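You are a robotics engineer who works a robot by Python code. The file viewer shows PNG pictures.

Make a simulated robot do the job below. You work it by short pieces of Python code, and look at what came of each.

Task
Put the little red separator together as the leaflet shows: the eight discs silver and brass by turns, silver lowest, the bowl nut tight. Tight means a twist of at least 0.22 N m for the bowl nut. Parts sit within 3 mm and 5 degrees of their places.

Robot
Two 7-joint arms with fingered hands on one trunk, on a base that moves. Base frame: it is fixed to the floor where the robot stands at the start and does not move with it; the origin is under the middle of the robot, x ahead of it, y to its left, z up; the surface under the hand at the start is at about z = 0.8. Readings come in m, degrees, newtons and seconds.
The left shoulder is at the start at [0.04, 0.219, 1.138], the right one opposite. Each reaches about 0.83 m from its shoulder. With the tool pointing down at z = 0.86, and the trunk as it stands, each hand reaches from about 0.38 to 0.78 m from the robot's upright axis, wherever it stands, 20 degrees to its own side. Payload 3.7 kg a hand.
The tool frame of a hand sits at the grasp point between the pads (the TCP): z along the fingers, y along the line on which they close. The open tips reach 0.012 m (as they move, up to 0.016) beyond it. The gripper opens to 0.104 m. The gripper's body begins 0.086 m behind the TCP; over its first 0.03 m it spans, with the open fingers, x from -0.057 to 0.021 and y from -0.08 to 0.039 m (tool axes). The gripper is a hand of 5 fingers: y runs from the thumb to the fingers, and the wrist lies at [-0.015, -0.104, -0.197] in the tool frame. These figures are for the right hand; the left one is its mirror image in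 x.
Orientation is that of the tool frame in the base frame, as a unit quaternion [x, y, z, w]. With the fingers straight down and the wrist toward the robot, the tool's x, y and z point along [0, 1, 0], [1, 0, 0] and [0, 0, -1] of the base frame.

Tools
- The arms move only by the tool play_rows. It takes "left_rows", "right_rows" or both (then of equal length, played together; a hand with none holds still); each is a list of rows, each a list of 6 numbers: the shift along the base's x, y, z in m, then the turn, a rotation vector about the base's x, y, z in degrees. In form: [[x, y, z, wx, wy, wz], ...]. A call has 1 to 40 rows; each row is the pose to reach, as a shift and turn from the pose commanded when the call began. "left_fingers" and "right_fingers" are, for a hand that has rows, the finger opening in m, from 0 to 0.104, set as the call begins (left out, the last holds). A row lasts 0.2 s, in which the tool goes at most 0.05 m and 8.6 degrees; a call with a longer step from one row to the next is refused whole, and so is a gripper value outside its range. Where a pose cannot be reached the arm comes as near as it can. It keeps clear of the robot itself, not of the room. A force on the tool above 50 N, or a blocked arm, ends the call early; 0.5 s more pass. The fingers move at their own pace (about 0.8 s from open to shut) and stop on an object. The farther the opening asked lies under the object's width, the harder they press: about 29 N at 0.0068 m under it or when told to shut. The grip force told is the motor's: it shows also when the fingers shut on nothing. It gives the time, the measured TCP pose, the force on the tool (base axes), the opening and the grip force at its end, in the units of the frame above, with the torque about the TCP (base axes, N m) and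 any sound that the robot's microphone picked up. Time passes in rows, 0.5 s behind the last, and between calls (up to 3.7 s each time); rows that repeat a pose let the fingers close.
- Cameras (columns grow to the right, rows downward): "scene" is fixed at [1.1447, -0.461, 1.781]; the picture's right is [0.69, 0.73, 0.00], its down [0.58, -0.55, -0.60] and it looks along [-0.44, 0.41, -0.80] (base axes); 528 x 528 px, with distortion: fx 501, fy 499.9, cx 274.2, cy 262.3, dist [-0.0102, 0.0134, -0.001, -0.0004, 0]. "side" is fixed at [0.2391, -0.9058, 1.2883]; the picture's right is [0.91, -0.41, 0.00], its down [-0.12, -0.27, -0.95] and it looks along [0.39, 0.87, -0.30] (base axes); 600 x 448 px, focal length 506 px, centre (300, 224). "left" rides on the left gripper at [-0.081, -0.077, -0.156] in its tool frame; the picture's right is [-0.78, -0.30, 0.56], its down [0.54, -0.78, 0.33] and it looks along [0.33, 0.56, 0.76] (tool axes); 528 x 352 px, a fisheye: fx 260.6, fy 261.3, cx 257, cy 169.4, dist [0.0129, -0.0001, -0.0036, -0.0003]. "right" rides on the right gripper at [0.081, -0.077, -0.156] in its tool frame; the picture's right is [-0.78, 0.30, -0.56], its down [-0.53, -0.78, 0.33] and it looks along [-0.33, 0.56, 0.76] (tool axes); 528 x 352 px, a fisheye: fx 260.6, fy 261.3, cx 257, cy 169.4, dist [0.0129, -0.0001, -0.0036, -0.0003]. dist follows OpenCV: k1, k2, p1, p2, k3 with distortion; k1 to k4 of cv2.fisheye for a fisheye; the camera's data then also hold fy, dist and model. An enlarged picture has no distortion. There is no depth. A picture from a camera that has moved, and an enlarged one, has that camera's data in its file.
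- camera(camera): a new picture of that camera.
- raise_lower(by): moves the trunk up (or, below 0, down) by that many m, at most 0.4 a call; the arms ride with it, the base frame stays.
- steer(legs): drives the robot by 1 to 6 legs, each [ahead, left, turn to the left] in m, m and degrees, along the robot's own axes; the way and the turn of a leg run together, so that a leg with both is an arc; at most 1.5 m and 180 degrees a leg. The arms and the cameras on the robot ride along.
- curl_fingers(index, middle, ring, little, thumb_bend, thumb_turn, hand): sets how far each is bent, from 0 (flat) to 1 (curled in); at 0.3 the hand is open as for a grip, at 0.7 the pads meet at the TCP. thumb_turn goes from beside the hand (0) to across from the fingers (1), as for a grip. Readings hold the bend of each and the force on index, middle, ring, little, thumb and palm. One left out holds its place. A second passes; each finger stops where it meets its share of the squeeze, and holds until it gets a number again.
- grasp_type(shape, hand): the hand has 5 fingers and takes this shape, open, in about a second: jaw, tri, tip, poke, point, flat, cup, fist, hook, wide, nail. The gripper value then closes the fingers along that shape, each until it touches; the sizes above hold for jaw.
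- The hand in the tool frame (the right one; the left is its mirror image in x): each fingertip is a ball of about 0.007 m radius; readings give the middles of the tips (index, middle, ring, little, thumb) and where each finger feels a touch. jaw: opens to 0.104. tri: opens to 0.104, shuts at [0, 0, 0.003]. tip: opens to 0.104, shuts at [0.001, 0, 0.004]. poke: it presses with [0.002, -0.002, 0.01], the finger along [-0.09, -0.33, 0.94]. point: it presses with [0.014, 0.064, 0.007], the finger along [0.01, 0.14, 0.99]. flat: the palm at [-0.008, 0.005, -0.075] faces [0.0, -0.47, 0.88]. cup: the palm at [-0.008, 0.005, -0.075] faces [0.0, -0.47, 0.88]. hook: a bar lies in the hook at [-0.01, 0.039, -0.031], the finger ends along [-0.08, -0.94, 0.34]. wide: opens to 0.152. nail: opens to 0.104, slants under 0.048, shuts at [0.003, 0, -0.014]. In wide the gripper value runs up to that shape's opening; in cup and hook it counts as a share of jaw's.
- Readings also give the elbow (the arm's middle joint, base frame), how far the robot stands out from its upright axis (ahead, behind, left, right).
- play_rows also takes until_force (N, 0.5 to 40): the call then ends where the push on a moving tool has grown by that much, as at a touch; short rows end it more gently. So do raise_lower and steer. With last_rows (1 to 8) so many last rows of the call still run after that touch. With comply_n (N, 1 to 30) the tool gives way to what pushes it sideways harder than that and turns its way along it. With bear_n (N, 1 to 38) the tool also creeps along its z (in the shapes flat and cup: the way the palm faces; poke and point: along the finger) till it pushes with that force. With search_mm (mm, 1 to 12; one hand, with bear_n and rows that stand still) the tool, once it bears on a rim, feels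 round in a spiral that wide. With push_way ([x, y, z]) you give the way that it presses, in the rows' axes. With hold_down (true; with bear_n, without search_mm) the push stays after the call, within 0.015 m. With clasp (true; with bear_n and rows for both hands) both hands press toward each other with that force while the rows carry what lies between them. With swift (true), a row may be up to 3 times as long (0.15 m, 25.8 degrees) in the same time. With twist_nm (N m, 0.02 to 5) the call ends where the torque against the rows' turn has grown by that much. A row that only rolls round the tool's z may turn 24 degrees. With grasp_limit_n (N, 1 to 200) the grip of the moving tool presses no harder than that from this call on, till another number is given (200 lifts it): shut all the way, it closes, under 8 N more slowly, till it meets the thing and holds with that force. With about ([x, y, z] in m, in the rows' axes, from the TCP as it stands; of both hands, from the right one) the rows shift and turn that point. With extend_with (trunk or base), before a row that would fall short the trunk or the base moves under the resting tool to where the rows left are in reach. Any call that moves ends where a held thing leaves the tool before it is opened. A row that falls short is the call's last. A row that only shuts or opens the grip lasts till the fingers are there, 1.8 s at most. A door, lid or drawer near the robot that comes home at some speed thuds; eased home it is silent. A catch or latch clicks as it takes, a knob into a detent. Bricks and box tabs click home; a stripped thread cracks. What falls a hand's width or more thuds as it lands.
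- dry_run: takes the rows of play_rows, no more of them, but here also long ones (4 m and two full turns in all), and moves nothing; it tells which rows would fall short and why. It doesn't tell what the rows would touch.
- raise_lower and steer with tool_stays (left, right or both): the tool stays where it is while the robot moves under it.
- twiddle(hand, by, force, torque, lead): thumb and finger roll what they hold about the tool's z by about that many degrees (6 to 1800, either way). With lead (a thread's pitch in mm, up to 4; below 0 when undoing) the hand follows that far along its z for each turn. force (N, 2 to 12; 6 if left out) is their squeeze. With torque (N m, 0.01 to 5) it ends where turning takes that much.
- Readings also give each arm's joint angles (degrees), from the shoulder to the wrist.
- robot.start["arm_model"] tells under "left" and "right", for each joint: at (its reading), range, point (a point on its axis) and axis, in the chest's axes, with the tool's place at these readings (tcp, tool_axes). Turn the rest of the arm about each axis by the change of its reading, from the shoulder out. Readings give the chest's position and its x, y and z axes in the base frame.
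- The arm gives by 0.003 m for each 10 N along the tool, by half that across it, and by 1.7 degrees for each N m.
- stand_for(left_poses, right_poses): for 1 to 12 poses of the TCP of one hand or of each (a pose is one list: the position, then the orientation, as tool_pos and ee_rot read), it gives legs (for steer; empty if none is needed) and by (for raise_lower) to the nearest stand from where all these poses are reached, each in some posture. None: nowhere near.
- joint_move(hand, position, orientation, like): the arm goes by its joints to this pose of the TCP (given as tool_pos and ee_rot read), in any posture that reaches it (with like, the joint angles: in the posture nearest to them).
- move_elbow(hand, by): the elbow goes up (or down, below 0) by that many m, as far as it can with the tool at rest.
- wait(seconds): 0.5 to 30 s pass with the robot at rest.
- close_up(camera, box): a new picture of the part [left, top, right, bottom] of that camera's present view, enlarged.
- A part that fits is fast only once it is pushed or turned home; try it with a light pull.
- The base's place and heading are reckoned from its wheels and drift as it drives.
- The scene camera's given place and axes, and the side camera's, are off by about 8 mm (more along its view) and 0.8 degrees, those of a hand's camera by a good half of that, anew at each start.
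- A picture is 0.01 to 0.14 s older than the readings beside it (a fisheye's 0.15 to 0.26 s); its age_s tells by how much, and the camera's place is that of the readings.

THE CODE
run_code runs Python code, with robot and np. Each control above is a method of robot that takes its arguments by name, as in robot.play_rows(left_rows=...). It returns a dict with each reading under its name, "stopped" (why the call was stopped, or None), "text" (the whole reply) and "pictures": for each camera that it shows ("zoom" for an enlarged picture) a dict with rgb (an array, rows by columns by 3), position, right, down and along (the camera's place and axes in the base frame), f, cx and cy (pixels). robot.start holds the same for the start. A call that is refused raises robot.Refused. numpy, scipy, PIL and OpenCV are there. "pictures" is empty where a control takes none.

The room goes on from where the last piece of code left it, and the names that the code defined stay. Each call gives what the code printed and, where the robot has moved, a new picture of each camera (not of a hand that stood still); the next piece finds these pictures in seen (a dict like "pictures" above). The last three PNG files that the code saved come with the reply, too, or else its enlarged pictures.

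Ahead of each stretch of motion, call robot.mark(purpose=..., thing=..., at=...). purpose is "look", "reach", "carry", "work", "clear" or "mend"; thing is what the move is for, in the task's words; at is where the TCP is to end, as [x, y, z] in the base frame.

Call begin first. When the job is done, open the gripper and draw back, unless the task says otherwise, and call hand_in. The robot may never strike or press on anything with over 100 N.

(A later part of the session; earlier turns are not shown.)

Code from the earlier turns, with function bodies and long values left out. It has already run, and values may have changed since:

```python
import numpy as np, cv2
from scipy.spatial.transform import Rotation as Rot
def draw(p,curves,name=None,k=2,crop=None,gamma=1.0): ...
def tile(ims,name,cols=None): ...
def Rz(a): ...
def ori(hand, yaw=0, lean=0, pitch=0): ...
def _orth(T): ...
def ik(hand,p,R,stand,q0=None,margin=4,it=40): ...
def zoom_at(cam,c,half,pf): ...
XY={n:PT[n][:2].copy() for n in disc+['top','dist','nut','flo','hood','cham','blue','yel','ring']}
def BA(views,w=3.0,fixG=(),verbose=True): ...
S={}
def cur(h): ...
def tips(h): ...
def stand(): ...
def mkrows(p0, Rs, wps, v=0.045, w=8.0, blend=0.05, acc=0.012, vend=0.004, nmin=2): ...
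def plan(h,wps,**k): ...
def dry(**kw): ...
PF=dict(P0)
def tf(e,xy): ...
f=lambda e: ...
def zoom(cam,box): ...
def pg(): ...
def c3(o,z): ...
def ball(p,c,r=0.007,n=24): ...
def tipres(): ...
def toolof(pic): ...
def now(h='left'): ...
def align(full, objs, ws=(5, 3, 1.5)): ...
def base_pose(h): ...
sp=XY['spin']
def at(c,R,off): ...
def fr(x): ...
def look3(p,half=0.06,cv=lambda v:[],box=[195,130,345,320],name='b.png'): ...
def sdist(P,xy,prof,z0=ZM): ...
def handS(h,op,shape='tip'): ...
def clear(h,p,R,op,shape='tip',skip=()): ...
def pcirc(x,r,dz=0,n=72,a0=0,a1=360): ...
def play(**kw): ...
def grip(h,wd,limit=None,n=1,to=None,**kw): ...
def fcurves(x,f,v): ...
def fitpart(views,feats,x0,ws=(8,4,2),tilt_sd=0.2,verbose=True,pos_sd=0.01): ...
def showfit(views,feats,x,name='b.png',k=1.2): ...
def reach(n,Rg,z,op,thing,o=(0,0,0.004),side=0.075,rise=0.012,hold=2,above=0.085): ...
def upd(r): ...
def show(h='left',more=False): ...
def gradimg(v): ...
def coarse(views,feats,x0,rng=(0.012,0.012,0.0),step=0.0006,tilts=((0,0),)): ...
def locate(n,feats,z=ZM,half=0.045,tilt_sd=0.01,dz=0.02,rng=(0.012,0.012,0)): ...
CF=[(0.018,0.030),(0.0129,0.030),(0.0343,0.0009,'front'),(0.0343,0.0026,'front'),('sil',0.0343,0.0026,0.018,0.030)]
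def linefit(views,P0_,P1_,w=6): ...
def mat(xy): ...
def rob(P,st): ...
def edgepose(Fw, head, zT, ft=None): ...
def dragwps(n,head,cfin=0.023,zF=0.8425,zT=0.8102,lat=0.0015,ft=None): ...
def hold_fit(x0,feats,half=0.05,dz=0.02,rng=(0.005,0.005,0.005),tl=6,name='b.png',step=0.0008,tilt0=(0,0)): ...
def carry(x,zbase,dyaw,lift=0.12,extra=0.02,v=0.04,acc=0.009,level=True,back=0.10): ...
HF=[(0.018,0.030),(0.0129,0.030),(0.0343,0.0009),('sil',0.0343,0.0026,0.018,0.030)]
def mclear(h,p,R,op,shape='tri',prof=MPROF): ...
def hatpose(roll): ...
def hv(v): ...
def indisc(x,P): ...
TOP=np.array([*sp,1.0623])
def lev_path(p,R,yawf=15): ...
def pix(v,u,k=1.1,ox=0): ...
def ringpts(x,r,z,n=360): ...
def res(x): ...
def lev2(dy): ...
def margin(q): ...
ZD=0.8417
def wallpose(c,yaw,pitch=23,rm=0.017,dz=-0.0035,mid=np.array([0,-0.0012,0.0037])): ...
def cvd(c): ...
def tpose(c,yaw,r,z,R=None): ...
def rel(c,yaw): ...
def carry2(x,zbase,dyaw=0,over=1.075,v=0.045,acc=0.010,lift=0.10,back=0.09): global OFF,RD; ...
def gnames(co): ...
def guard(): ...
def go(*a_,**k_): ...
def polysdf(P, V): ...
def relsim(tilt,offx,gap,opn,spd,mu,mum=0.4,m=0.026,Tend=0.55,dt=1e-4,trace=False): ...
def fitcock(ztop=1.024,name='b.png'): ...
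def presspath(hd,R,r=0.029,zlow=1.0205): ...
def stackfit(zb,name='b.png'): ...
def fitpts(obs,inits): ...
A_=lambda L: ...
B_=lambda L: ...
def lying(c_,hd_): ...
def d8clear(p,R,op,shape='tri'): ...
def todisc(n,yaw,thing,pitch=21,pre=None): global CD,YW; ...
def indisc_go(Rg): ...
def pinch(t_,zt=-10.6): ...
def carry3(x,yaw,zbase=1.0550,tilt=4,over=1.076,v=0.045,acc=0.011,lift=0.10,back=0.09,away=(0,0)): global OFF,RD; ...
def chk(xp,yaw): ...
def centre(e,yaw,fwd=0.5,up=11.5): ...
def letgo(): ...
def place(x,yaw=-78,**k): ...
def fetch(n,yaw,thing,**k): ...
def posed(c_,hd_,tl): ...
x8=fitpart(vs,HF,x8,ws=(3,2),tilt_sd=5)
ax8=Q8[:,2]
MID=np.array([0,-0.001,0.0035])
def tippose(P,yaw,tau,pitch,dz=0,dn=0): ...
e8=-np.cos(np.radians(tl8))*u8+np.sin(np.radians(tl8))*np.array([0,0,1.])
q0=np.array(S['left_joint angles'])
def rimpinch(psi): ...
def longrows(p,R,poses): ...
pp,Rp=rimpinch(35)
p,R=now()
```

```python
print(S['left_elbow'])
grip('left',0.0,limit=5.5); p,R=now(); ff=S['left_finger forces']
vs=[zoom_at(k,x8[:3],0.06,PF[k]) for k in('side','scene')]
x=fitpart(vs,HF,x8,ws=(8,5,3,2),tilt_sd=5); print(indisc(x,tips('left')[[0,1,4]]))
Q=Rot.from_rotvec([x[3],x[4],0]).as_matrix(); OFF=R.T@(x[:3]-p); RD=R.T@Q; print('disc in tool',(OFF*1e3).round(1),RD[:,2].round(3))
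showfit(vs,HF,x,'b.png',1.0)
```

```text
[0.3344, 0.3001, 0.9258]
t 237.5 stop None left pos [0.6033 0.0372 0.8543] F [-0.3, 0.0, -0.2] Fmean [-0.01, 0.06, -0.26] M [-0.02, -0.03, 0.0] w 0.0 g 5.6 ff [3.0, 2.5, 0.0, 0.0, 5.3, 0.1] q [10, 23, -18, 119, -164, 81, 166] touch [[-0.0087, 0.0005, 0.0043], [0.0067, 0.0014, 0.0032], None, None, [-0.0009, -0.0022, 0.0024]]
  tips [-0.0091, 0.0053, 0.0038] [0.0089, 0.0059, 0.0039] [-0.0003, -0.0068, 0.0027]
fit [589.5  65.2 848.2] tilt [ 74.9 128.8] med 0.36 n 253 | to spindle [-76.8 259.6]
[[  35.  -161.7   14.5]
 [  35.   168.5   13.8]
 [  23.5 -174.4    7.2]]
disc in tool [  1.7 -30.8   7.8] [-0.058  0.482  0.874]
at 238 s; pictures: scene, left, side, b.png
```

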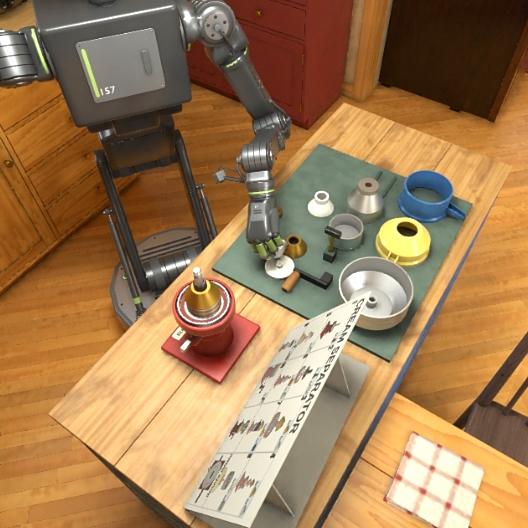

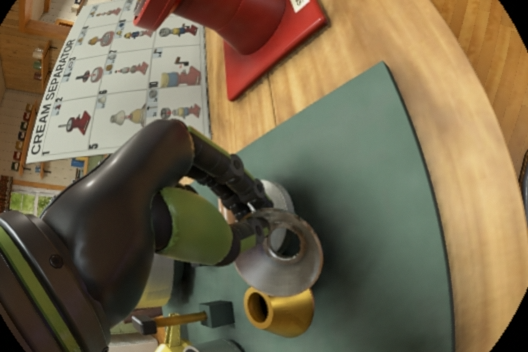

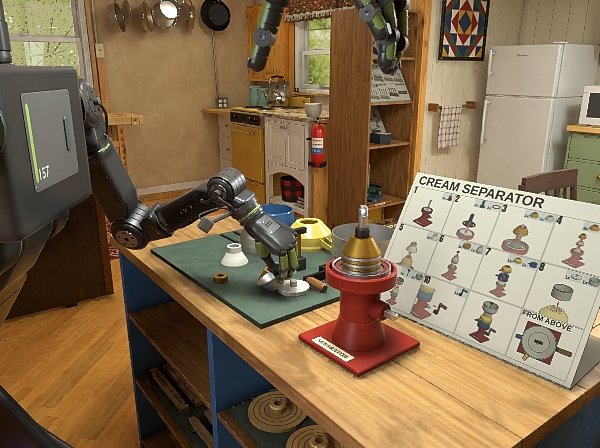

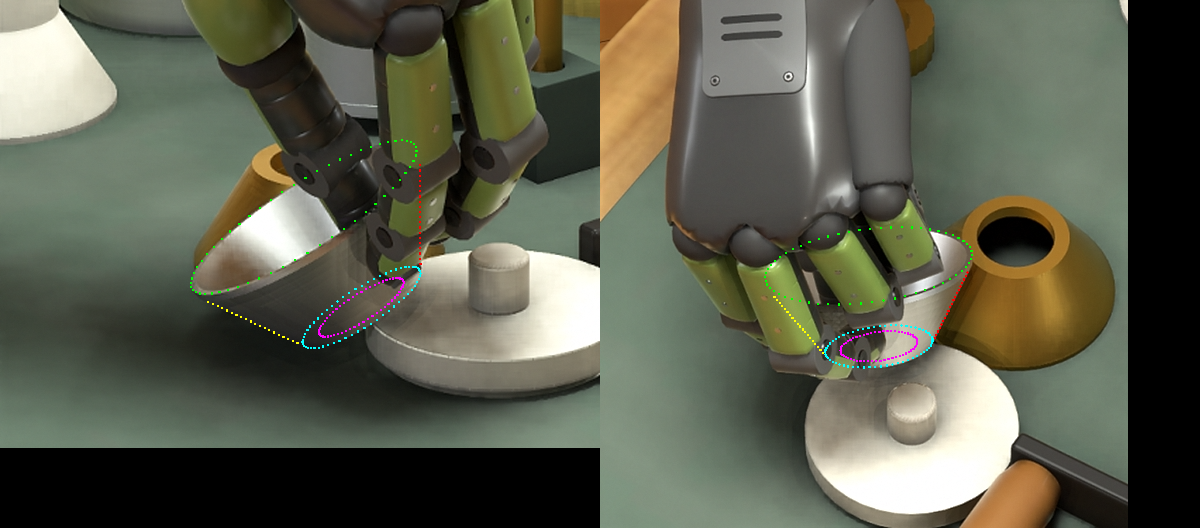

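```python
yw8=-58; C=np.array([0.548,0.04]); P=C+0.034*(Rz(yw8)@[1,0,0])[:2]; u8=Rz(yw8)@[1,0,0]
p,R=now(); p1,R1=tippose(P,yw8,90,59,0.006)
Rm=Rot.from_rotvec(0.6*Rot.from_matrix(R1@R.T).as_rotvec()).as_matrix()@R
w=[(p+[-0.004,-0.003,0.024],R,0.015),((p*0.4+p1*0.6)*[1,1,0]+[0,0,0.898],Rm,0.02),(p1,R1)]
rows=mkrows(p,R,w,v=0.02,w=7,acc=0.008)
lo=[]
for r_ in rows:
    Ri=Rot.from_rotvec(np.radians(r_[3:])).as_matrix()@R; c_=p+r_[:3]+Ri@OFF; Qi=Ri@RD; t_=np.linspace(0,6.28,60)
    Pp=np.r_[np.c_[.0343*np.cos(t_),.0343*np.sin(t_),0*t_+.001],np.c_[.018*np.cos(t_),.018*np.sin(t_),0*t_+.03]]@Qi.T+c_
    df=np.hypot(*(Pp[:,:2]-XY['flo']).T); lo.append((round(Pp[:,2].min(),3),round(np.maximum(df-0.035,Pp[:,2]-0.825).min()*1e3)))
print(lo)
robot.mark(purpose='mend',thing='stand the tipped silver disc over',at=p1.tolist())
go('left',w,v=0.02,w=7,acc=0.008,check=True); p,R=now(); print(S['left_elbow'])
Qn=R@RD; ax=Qn[:,2]; rv=np.cross([0,0,1],ax); xp=np.r_[p+R@OFF,(rv/np.linalg.norm(rv)*np.arccos(ax[2]))[:2]]
vs=[zoom_at(k,xp[:3],0.06,PF[k]) for k in('side','scene')]
x=fitpart(vs,HF,xp,ws=(14,8,5,3,2),tilt_sd=5); showfit(vs,HF,x,'b.png',1.0); print(xp,ringpts(x,.0343,.001)[:,2].min())
```

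```text
[(np.float64(0.819), 3), (np.float64(0.83), 10), (np.float64(0.837), 13), (np.float64(0.838), 13), (np.float64(0.839), 14), (np.float64(0.84), 15), (np.float64(0.842), 17), (np.float64(0.841), 18), (np.float64(0.835), 16), (np.float64(0.828), 12), (np.float64(0.823), 11), (np.float64(0.82), 11), (np.float64(0.819), 11)]
go n=13 err [-0.3 -1.1 -0.7] [ 0.  -0.1  0.1] | t 240.5 stop None left pos [0.5694 0.0041 0.8834] F [0.5, 0.2, -0.1] Fmean None M [0.03, 0.02, -0.02] w 0.0 g 5.1 ff [2.7, 2.5, 0.0, 0.0, 5.3, 0.1] q [-16, 13, 4, 107, -68, 37, 84] touch [[-0.0069, -0.001, 0.0044], [0.0076, 0.0009, 0.0024], None, None, [-0.0008, -0.0021, 0.0029]]
[0.1889, 0.3043, 0.9086]
fit [566.1  12.5 855.5] tilt [81.9 44.8] med 0.26 n 394 | to spindle [-100.2  206.9]
[0.56600005 0.0127931  0.85300247 1.40900419 0.77549135] 0.8212319226349154
at 241 s; pictures: scene, left, side, b.png
```

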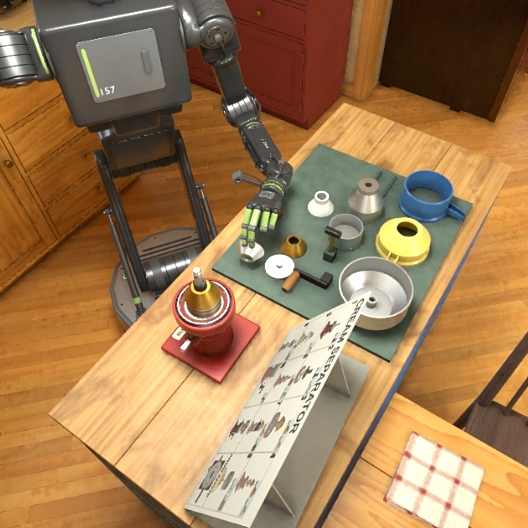

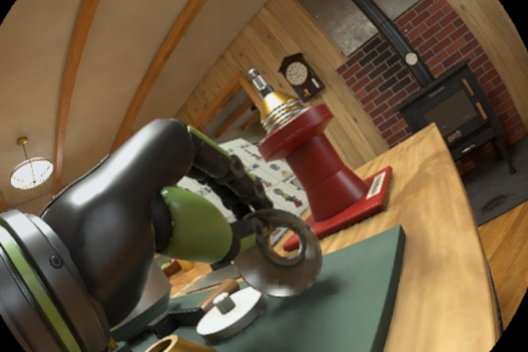

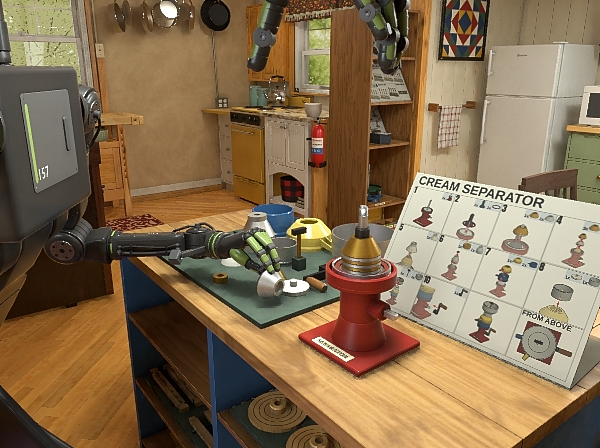

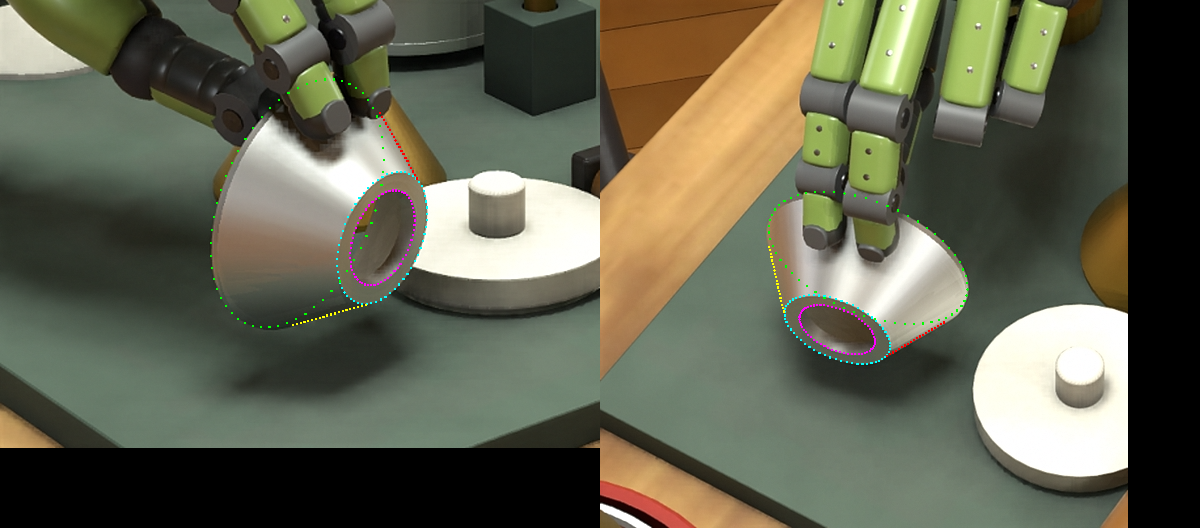

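```python
p,R=now(); Q=Rot.from_rotvec([x[3],x[4],0]).as_matrix(); ax=Q[:,2]; u8=np.r_[ax[:2],0]/np.hypot(*ax[:2]); w8=np.cross([0,0,1],u8)
rim=ringpts(x,.0343,.001); low=rim[rim[:,2].argmin()]; dz=0.8122-low[2]
play(left_rows=[[0,0,dz*0.6,0,0,0],[0,0,dz,0,0,0]],until_force=1.5); p,R=now(); show('left')
piv=np.r_[low[:2],0.8122]; m0=p+R@MID
w=[(piv+Rot.from_rotvec(-w8*np.radians(a_)).apply(m0-piv)-[0,0,0.001]-R@MID,R,0.004) for a_ in(10,20,30,41)]
print([(q_[0]-p).round(4) for q_ in w])
go('left',w,fingers=0.008,v=0.010,acc=0.005,vend=0.003,grasp_limit_n=200)
Qe=Rot.from_rotvec(-w8*np.radians(39)).as_matrix(); ax2=Qe@ax; rv=np.cross([0,0,1],ax2); xp=np.r_[piv+Qe@(x[:3]+[0,0,dz]-piv),(rv/np.linalg.norm(rv)*np.arccos(ax2[2]))[:2]]
vs=[zoom_at(k,xp[:3],0.06,PF[k]) for k in('side','scene')]
x9=fitpart(vs,HF,xp,ws=(20,14,8,5,3,2),tilt_sd=5); showfit(vs,HF,x9,'b.png',1.0); print(xp,np.degrees(np.hypot(*x9[3:5])))
```

```text
t 241.3 stop None left pos [0.5695 0.0038 0.8745] F [0.7, -0.1, 0.0] Fmean None M [0.02, 0.0, -0.01] w 0.0 g 5.6 ff [2.9, 2.9, 0.1, 0.1, 5.2, 0.1] q [-16, 12, 5, 105, -67, 38, 82] touch [[-0.0082, -0.0001, 0.0038], [0.0064, 0.0008, 0.0029], None, None, [-0.0007, -0.001, 0.0029]]
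[array([-0.0051,  0.0092,  0.0003]), array([-0.0102,  0.0186, -0.0002]), array([-0.0151,  0.0276, -0.0026]), array([-0.0203,  0.037 , -0.0072])]
go n=7 err [-0.2  0.7  1.4] [ 0.1 -0.1 -0. ] | t 243.1 stop None left pos [0.5491 0.0415 0.8686] F [0.1, -1.3, 2.4] Fmean None M [-0.03, -0.07, 0.01] w 0.0075 g 0.1 ff [0.8, 1.5, 0.0, 0.1, 0.2, 0.0] q [-22, 12, 10, 107, -62, 43, 78] touch [[-0.0087, 0.0063, 0.0063], [0.0045, 0.0097, 0.0119], None, None, [0.0001, -0.0081, -0.0063]]
fit [552.4  31.4 839.1] tilt [38.7 37.6] med 0.26 n 376 | to spindle [-113.8  225.9]
[0.55558303 0.03160185 0.83950798 0.83295618 0.45580937] 53.97732847476431
at 243 s; pictures: scene, left, side, b.png
```

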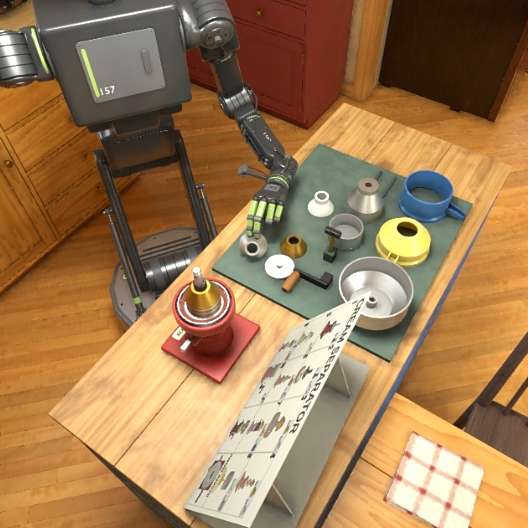

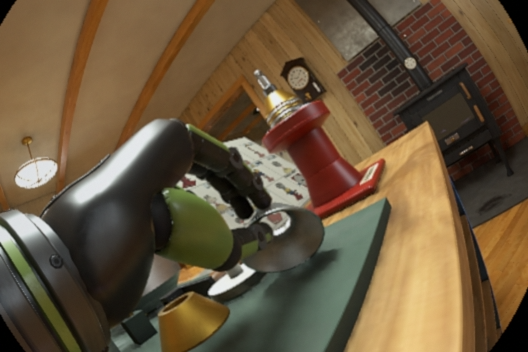

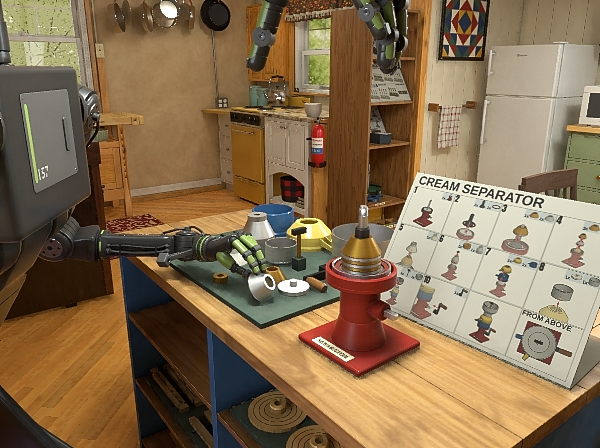

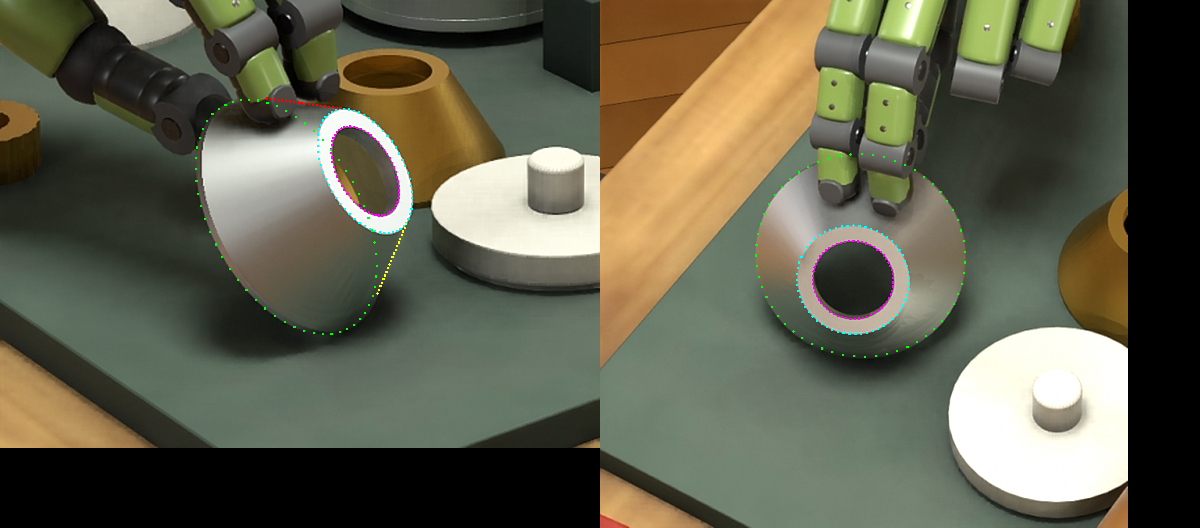

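```python
p,R=now(); ax=Rot.from_rotvec([x9[3],x9[4],0]).as_matrix()[:,2]; u9=np.r_[ax[:2],0]/np.hypot(*ax[:2])
rim=ringpts(x9,.0343,.001); low=rim[rim[:,2].argmin()]; Ce=low-u9*0.0343; print(Ce)
Rg=ori('left',-80,0,21); hov=tpose(np.r_[Ce[:2],ZD],-80,-0.006,0.028,Rg)[0]
Rm=Rot.from_rotvec(0.55*Rot.from_matrix(Rg@R.T).as_rotvec()).as_matrix()@R
w=[(p-u9*0.015,R,0.005),(p-u9*0.042+[0,0,0.002],R,0.008),(p-u9*0.036+[0,0,0.03],Rm,0.02),(hov,Rg)]
print([clear('left',p+r_[:3],Rot.from_rotvec(np.radians(r_[3:])).as_matrix()@R,0.018,'tri')[0] for r_ in mkrows(p,R,w,v=0.012,acc=0.004)])
robot.mark(purpose='reach',thing='silver disc',at=hov.tolist())
go('left',w,fingers=0.018,v=0.012,acc=0.004,check=True)
XY['d8']=Ce[:2].copy(); x_,vs=locate('d8',CF,rng=(0.02,0.02,0),half=0.06); showfit(vs,CF,x_,'b.png',1.0)
```

```text
[0.54311376 0.04093563 0.81193648]
[('mat', 14), ('mat', 14), ('mat', 15), ('mat', 15), ('mat', 23), ('mat', 46), ('mat', 55), ('mat', 60), ('mat', 61), ('mat', 57), ('mat', 53), ('mat', 51), ('mat', 49)]
go n=13 err [ 1.  -0.8  1. ] [ 0.2 -0.1 -0. ] | t 246.2 stop None left pos [0.5453 0.0347 0.8783] F [0.1, -0.6, 0.0] Fmean None M [0.02, 0.02, -0.02] w 0.0188 g 0.1 ff [0.0, 0.1, 0.1, 0.0, 0.1, 0.0] q [2, 49, -15, 116, -99, 48, 140] 
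fit [548.4  38.1 811.8] tilt [0.1 0.1] med 0.26 n 448 | to spindle [-117.9  232.5]
at 246 s; pictures: scene, left, side, b.png
```

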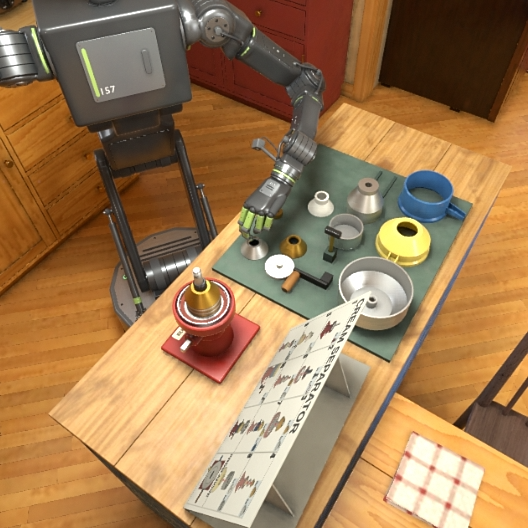

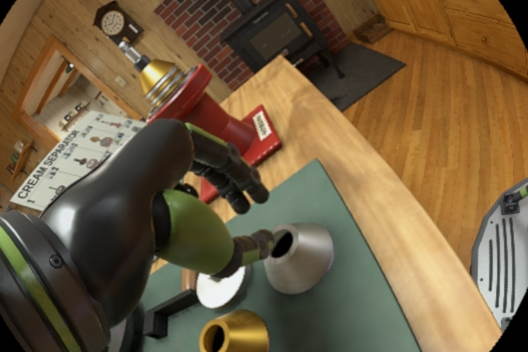

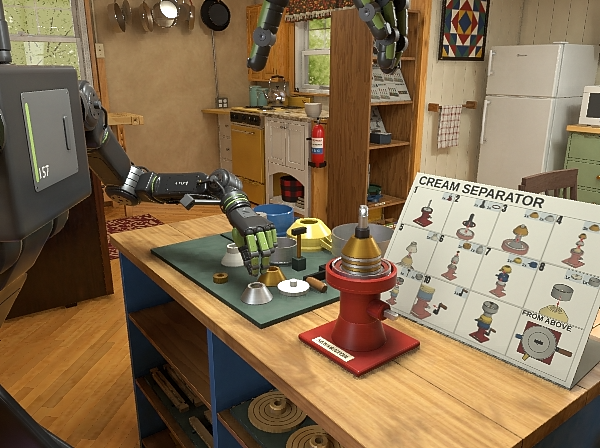

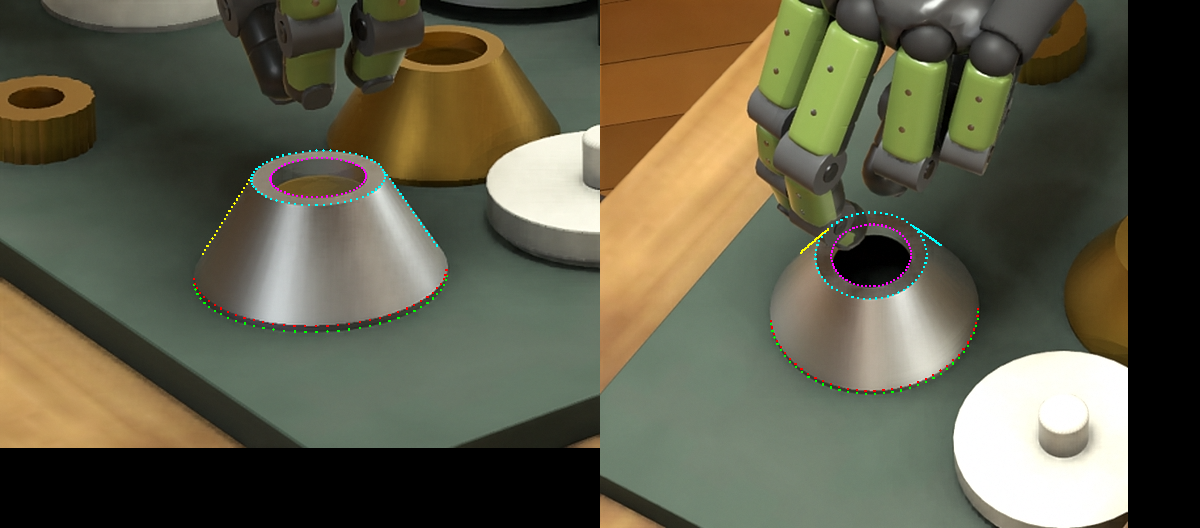

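```python
XY['d8']=x_[:2].copy(); CD=c3('d8',ZD); YW=-80
go('left',[(*tpose(CD,YW,-0.004,0.012,Rg),0.006),(*tpose(CD,YW,0.0003,0.0,Rg),0.004),tpose(CD,YW,0.0068,-0.0088,Rg)],fingers=0.010,v=0.012,acc=0.006,vend=0.003,until_force=2.5); t_=rel(CD,YW)[2]; print(t_)
if t_[2]<-5.5 and abs(t_[1])<3:
    x=pinch(t_,-10.4); dep=indisc(x,tips('left')[[4]])[0][2]
    BIAS=[3.2,-1.6,-1.0]
    if S['left_touch'][4] is not None and dep<22.3: place(x)
```

```text
go n=6 err [-1.3 -1.6  0.4] [ 0.  -0.1  0. ] | t 248.3 stop None left pos [0.5505 0.0185 0.841 ] F [-0.3, 0.0, 1.8] Fmean None M [0.06, 0.03, -0.03] w 0.0097 g 0.0 ff [0.0, 0.1, 0.0, 0.0, 2.1, 0.1] q [3, 44, -20, 110, -101, 47, 135] touch [None, None, None, None, [0.0002, -0.0279, -0.011]]
[8.5, -0.9, -8.2]
t 249.4 stop None left pos [0.5511 0.0208 0.8386] F [0.7, -0.1, 1.9] Fmean [0.29, 0.16, 3.17] M [-0.04, -0.02, 0.0] w 0.0029 g 6.0 ff [3.0, 3.4, 0.0, 0.1, 4.9, 0.1] q [3, 44, -20, 110, -101, 47, 135] touch [[-0.0069, 0.0015, 0.0052], [0.006, 0.0022, 0.0054], None, None, [-0.0001, -0.0051, 0.0023]]
fit [549.1  35.6 811.7] tilt [0.1 0. ] med 0.54 n 307 | to spindle [-117.2  230. ]
[[  24.6 -101.8   25.5]
 [  23.7  -62.2   25.4]
 [   7.1  -84.4   20.3]]
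go n=16 err [ 0.2 -0.3 -2.2] [-0.2  0.1  0.3] | t 253.5 stop None left pos [ 0.6681 -0.2123  1.0796] F [-0.6, 0.1, 0.9] Fmean None M [0.03, -0.01, 0.02] w 0.0029 g 5.8 ff [2.8, 2.3, 0.0, 0.0, 5.5, 0.0] q [58, 14, -34, 83, -117, 64, 163] touch [[-0.0064, 0.0018, 0.0054], [0.0061, 0.0019, 0.0054], None, None, [0.0001, -0.005, 0.003]]
fit [ 665.6 -197.7 1050.9] tilt [-2.5 -1.2] med 0.44 n 325 | to spindle [-0.6 -3.3]
ring vs spindle (fwd,left,up) [ 2.1 -1.5  8.5] axis [-2.7 -0.7] pred diff [-0.1  1.9 -0.9] [[  7.5 -80.1  22.5]]
fit [ 667.2 -196.  1050.6] tilt [-2.5 -1.2] med 0.43 n 327 | to spindle [ 0.9 -1.5]
ring vs spindle (fwd,left,up) [0.8 0.3 8.3] axis [-2.7 -0.7] pred diff [ 1.5  1.8 -0.3] [[  7.2 -79.7  23. ]]
at 255 s; pictures: scene, left, side, b.png, a.png
```

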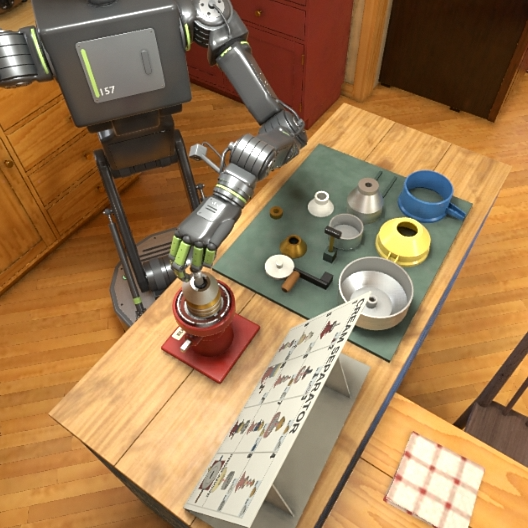

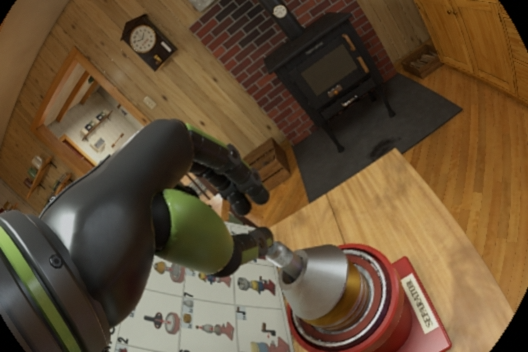

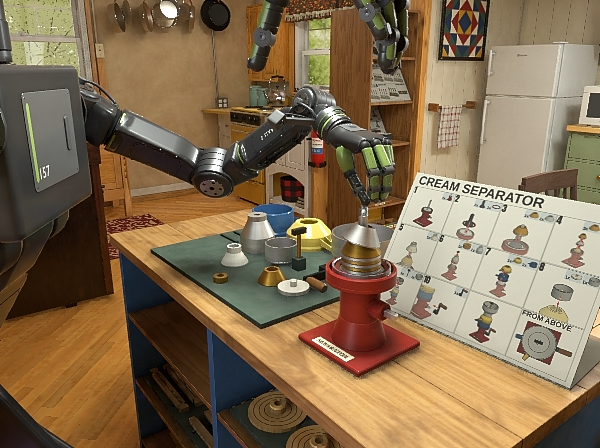

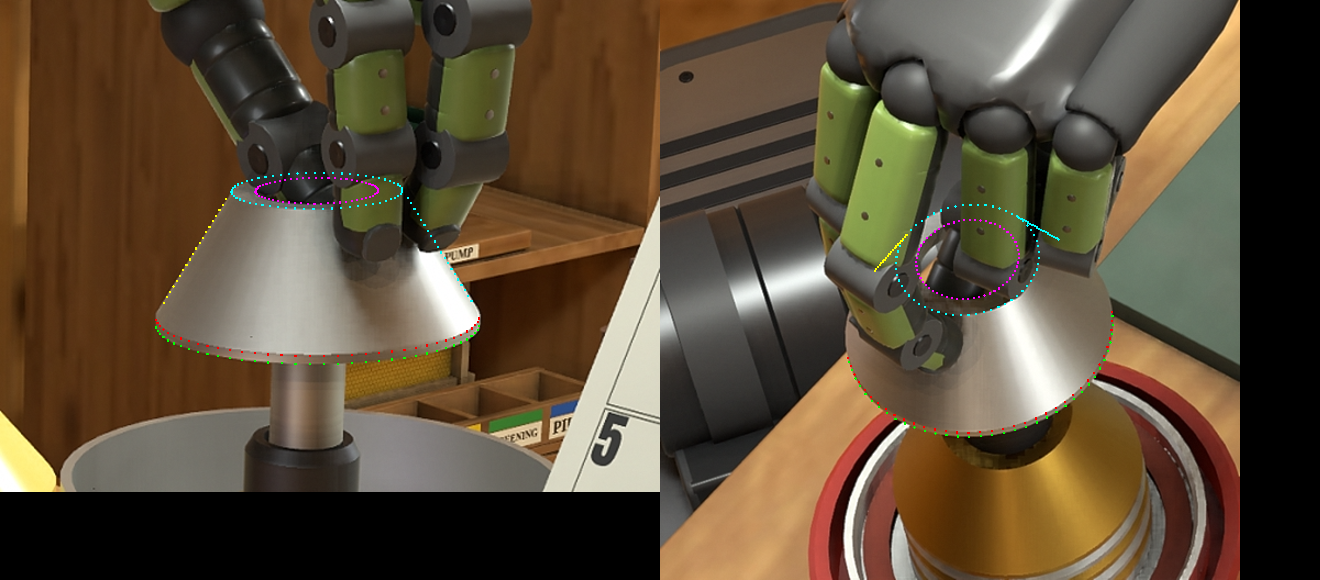

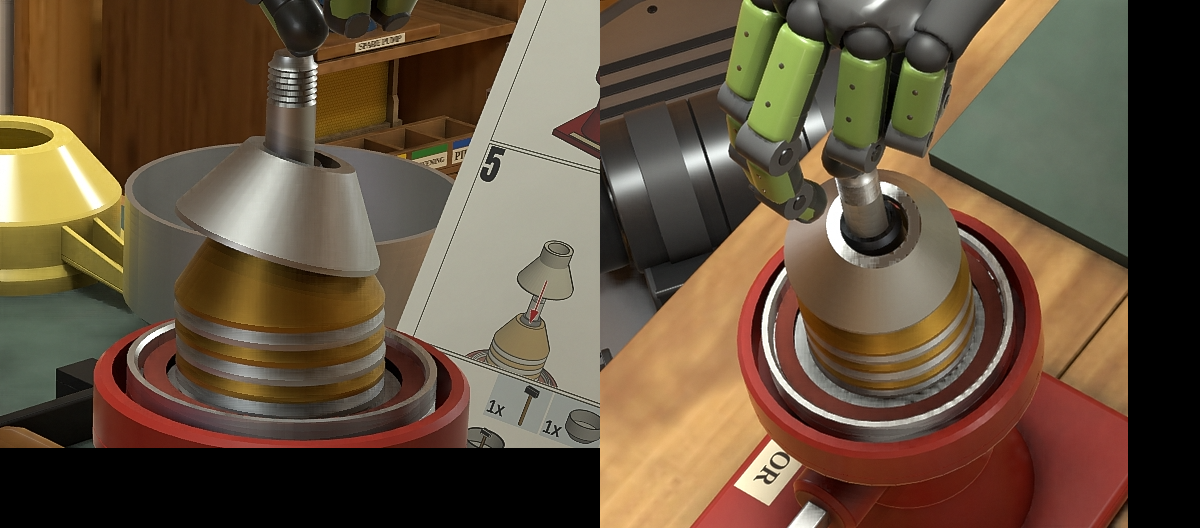

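```python
xc,hd=fitcock(1.029); p,R=now()
for r_ in(0.027,0.030):
    w=presspath(hd,R,r=r_); print([mclear('left',q_[0],R,0.016) for q_ in w])
ax=Rot.from_rotvec([xc[3],xc[4],0]).as_matrix(); print([((xc[:3]+ax@(Rz(hd)@[r_,0,z_])-[*sp,0])@Rz(hd)*1e3).round(1) for r_,z_ in[(.018,.03),(.0343,.0026),(.0129,.025),(-.0129,.025),(-.0343,.001)]])
```

```text
fit [ 666.3 -200.1 1002.1] tilt [-13.    8.5] med 0.67 n 259 | to spindle [ 0.  -5.7]
tilt 16 high side heading -123 top [   4.4    1.1 1031. ]
[13, 3, 1]
[16, 5, 3]
[array([  14. ,    3.1, 1035.8]), array([  37.1,    3.1, 1013.8]), array([  10.4,    3.1, 1029.6]), array([ -14.4,    3.1, 1022.7]), array([-28.6,   3.1, 993.8])]
at 255 s; pictures: b.png
```

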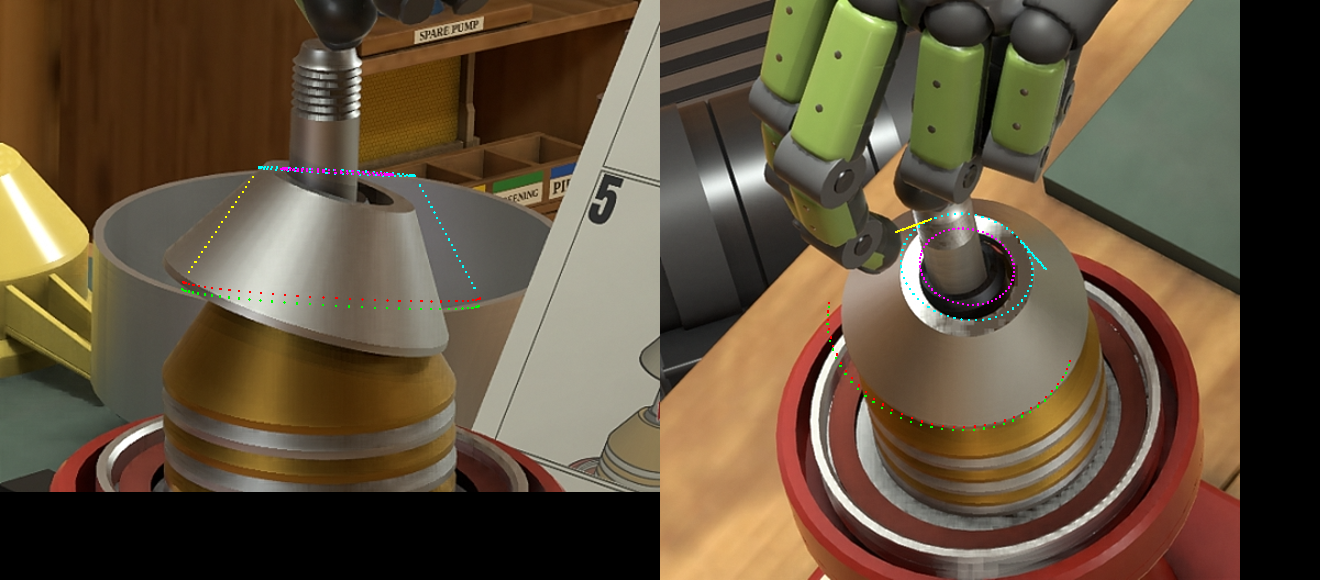

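```python
vs=[zoom_at('side',np.array([*sp,1.017]),0.055,PF['side']),zoom_at('scene',np.array([*sp,1.017]),0.055,PF['scene'])]
k_=1.1; A_=lambda L:[np.array(u_)/k_ for u_ in L]; B_=lambda L:[(np.array(u_)-[660,0])/k_ for u_ in L]
obs=[(vs[0],A_([(166,272),(210,303),(300,337),(380,356),(440,355)]),.0343,.001),(vs[0],A_([(264,165),(300,187),(360,208),(414,210),(385,190)]),.018,.03),
     (vs[1],B_([(843,310),(870,385),(965,430),(1050,395),(1088,310),(1050,230),(975,200)]),.0343,.002),(vs[1],B_([(901,275),(970,336),(1035,280),(1000,222)]),.018,.03)]
xc=fitpts(obs,[posed([0.662,-0.194,0.998],h_,18) for h_ in(-30,0,30)])
xc=fitpart(vs,CF,xc,ws=(3,2),tilt_sd=2); showfit(vs,CF,xc,'b.png',1.1)
ax=Rot.from_rotvec([xc[3],xc[4],0]).as_matrix(); hd=np.degrees(np.arctan2(-ax[1,2],-ax[0,2])); print(hd)
print([((xc[:3]+ax@(Rz(hd)@[r_,0,z_])-[*sp,0])@Rz(hd)*1e3).round(1) for r_,z_ in[(.018,.03),(.0343,.0026),(.0129,.025),(-.0129,.025),(-.0343,.001)]])
for r_ in(0.027,0.030):
    w=presspath(hd,R,r=r_); print([mclear('left',q_[0],R,0.016) for q_ in w])
```

```text
pts rms 0.8
fit [ 663.1 -193.1  998.8] tilt [ 2.  15.4] med 0.28 n 406 | to spindle [-3.2  1.3]
172.4285178356083
[array([ 1.2600e+01, -9.0000e-01,  1.0325e+03]), array([ 3.5700e+01, -9.0000e-01,  1.0105e+03]), array([ 9.1000e+00, -9.0000e-01,  1.0263e+03]), array([-1.5800e+01, -9.0000e-01,  1.0194e+03]), array([-3.000e+01, -9.000e-01,  9.906e+02])]
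[14, 6, -3]
[16, 7, -3]
at 255 s; pictures: b.png
```

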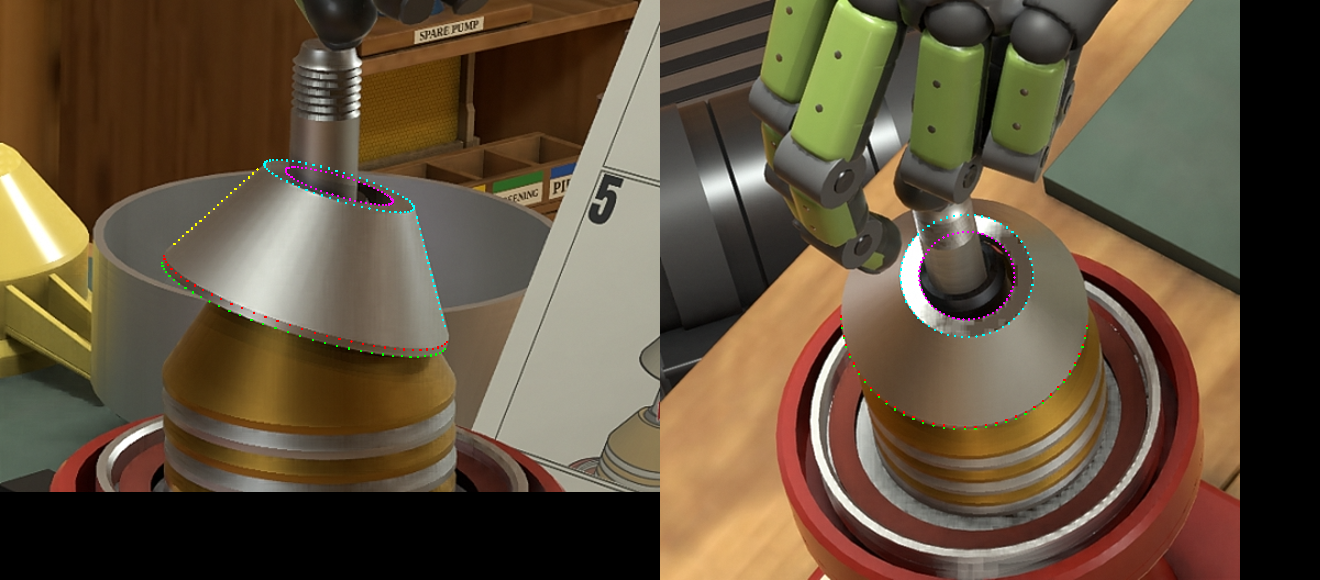

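```python
def nudge(hdl,r1=0.0245,z=1.0245):
    p,R=now(); T_=np.array(S['left_fingertips'][4]); u_=Rz(hdl)@[1,0,0]; b_=np.r_[sp,0]
    w=[(b_+u_*0.028+[0,0,1.074]-R@T_,R,0.012),(b_+u_*0.036+[0,0,z+0.008]-R@T_,R,0.004),(b_+u_*0.035+[0,0,z]-R@T_,R),(b_+u_*r1+[0,0,z]-R@T_,R)]
    print([mclear('left',q_[0],R,0.016) for q_ in w])
    robot.mark(purpose='work',thing='nudge the disc down the tube',at=w[-1][0].tolist())
    go('left',w[:3],v=0.025,acc=0.012,vend=0.005,check=True); print(rel(TOP,hdl)[2])
    go('left',w[3:],v=0.006,acc=0.004,until_force=2); print(rel(TOP,hdl)[2])
    a=zoom_at('side',np.array([*sp,1.01]),0.07,PF['side']); b=zoom_at('scene',np.array([*sp,1.0]),0.07,PF['scene']); c=zoom('left',[240,180,400,340])
    tile([draw(v,[],k=1.05) for v in(a,b,c)],'a.png')
nudge(hd-180)
```

```text
[15, 16, 13, 3]
go n=6 err [ 1.3 -0.7 -0.3] [-0.  -0.   0.1] | t 257.0 stop None left pos [ 0.7049 -0.2119  1.0345] F [-1.5, 0.2, -0.2] Fmean None M [0.0, -0.01, 0.01] w 0.0152 g 0.0 ff [0.0, 0.0, 0.1, 0.0, 0.1, 0.0] q [57, 13, -34, 72, -113, 59, 152] 
[36.0, 0.5, -37.4]
go n=3 err [ 1.6  0.9 -2.6] [-0.  -0.1 -0. ] | t 258.1 stop None left pos [ 0.6947 -0.2089  1.0322] F [-0.9, -0.1, -0.3] Fmean None M [-0.01, -0.01, 0.02] w 0.0152 g 0.1 ff [0.0, 0.0, 0.0, 0.0, 0.0, 0.0] q [56, 14, -34, 76, -114, 59, 154] 
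[25.6, 2.1, -39.7]
at 258 s; pictures: scene, left, side, a.png
```

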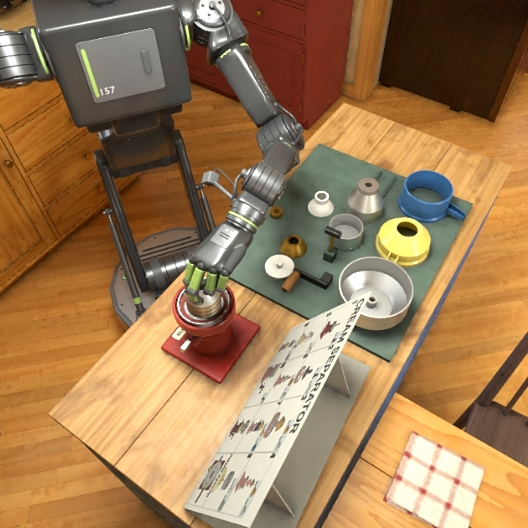

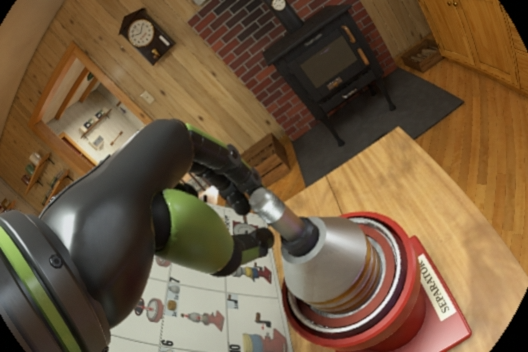

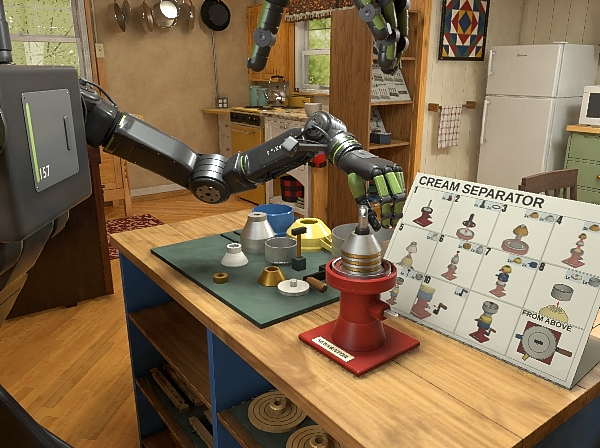

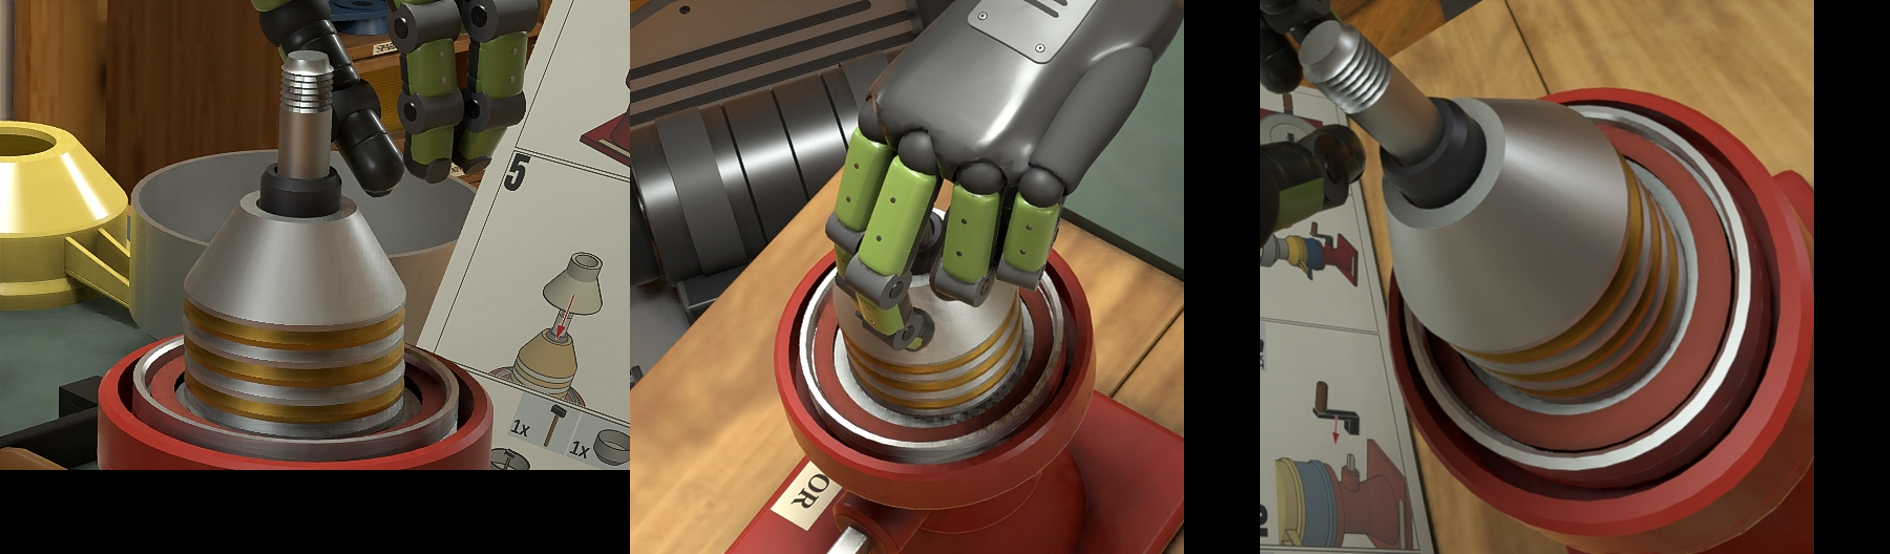

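```python
xs=stackfit(0.9847,None); BIAS=[3.0,-1.0,0.0]
p_,R_=tpose(c3('d7',ZD),-76,0.0068,-0.0095); print(clear('left',p_,R_,0.01,'tri',skip=('d7',)))
p,R=now()
x,ok=fetch('d7',-76,'brass disc',pre=[(p+[0.008,0.045,0.03],R,0.03)])
if ok: place(x)
```

```text
fit [ 665.5 -193.2  984.5] tilt [0.1 0.3] med 0.49 n 190 | to spindle [-0.8  1.2]
[('flo', 12), ('mat', 13), ('tap', 17)]
fit [611.  112.3 811.7] tilt [0.2 0.1] med 0.35 n 428 | to spindle [-55.3 306.7]
go n=14 err [-2.2 -2.3  0.2] [-0.2  0.1  0. ] | t 261.9 stop None left pos [0.6107 0.1033 0.8636] F [0.5, 0.8, 0.0] Fmean None M [-0.01, 0.03, 0.03] w 0.0092 g 0.1 ff [0.0, 0.1, 0.1, 0.0, 0.0, 0.1] q [1, 48, -5, 102, -87, 55, 125] 
[[20.9, -11.1, 22.5], [21.7, 7.1, 22.3], [-2.3, -2.6, 14.4]]
go n=5 err [-1.2  0.3  1.6] [-0.2  0.1  0.1] | t 263.4 stop None left pos [0.6145 0.0949 0.8421] F [0.5, 0.4, -0.7] Fmean None M [0.0, -0.01, 0.0] w 0.0092 g 0.0 ff [0.1, 0.1, 0.0, 0.1, 0.1, 0.1] q [3, 46, -8, 98, -89, 54, 122] 
[[29.9, -9.5, 1.1], [30.7, 8.7, 0.8], [6.8, -1.0, -7.0]]
t 264.5 stop None left pos [0.6147 0.0942 0.8389] F [0.3, -0.4, 0.3] Fmean [0.1, -0.09, 0.55] M [-0.01, 0.01, -0.01] w 0.0033 g 5.6 ff [2.8, 3.0, 0.0, 0.1, 5.7, 0.1] q [3, 45, -8, 98, -88, 54, 122] touch [[-0.0082, 0.0029, 0.005], [0.0064, 0.003, 0.0037], None, None, [-0.0004, -0.0031, 0.0013]]
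fit [612.2 109.5 812.2] tilt [0.9 0.2] med 0.56 n 261 | to spindle [-54.1 303.9]
[[ 25.6 -97.3  26. ]
 [ 24.6 -56.   26.7]
 [  8.7 -84.   21.6]]
hooked True [0.3349, 0.4086, 0.9852]
go n=17 err [ 0.2  1.6 -1.4] [0.  0.1 0. ] | t 268.6 stop None left pos [ 0.6679 -0.2104  1.0816] F [-0.5, 0.7, 0.9] Fmean None M [0.02, 0.0, 0.01] w 0.0028 g 5.6 ff [2.7, 2.5, 0.0, 0.0, 5.8, 0.1] q [59, 16, -36, 83, -115, 63, 163] touch [[-0.008, 0.0032, 0.0039], [0.0063, 0.0027, 0.0042], None, None, [-0.0006, -0.0031, 0.002]]
fit [ 666.1 -196.7 1053.7] tilt [-2.4 -0.9] med 0.48 n 330 | to spindle [-0.2 -2.3]
ring vs spindle (fwd,left,up) [ 1.3 -0.7 11.3] axis [-2.6 -0.3] pred diff [-0.3  0.6  0. ] [[  8.9 -84.   21.8]]
at 270 s; pictures: scene, left, side, b.png, a.png
```

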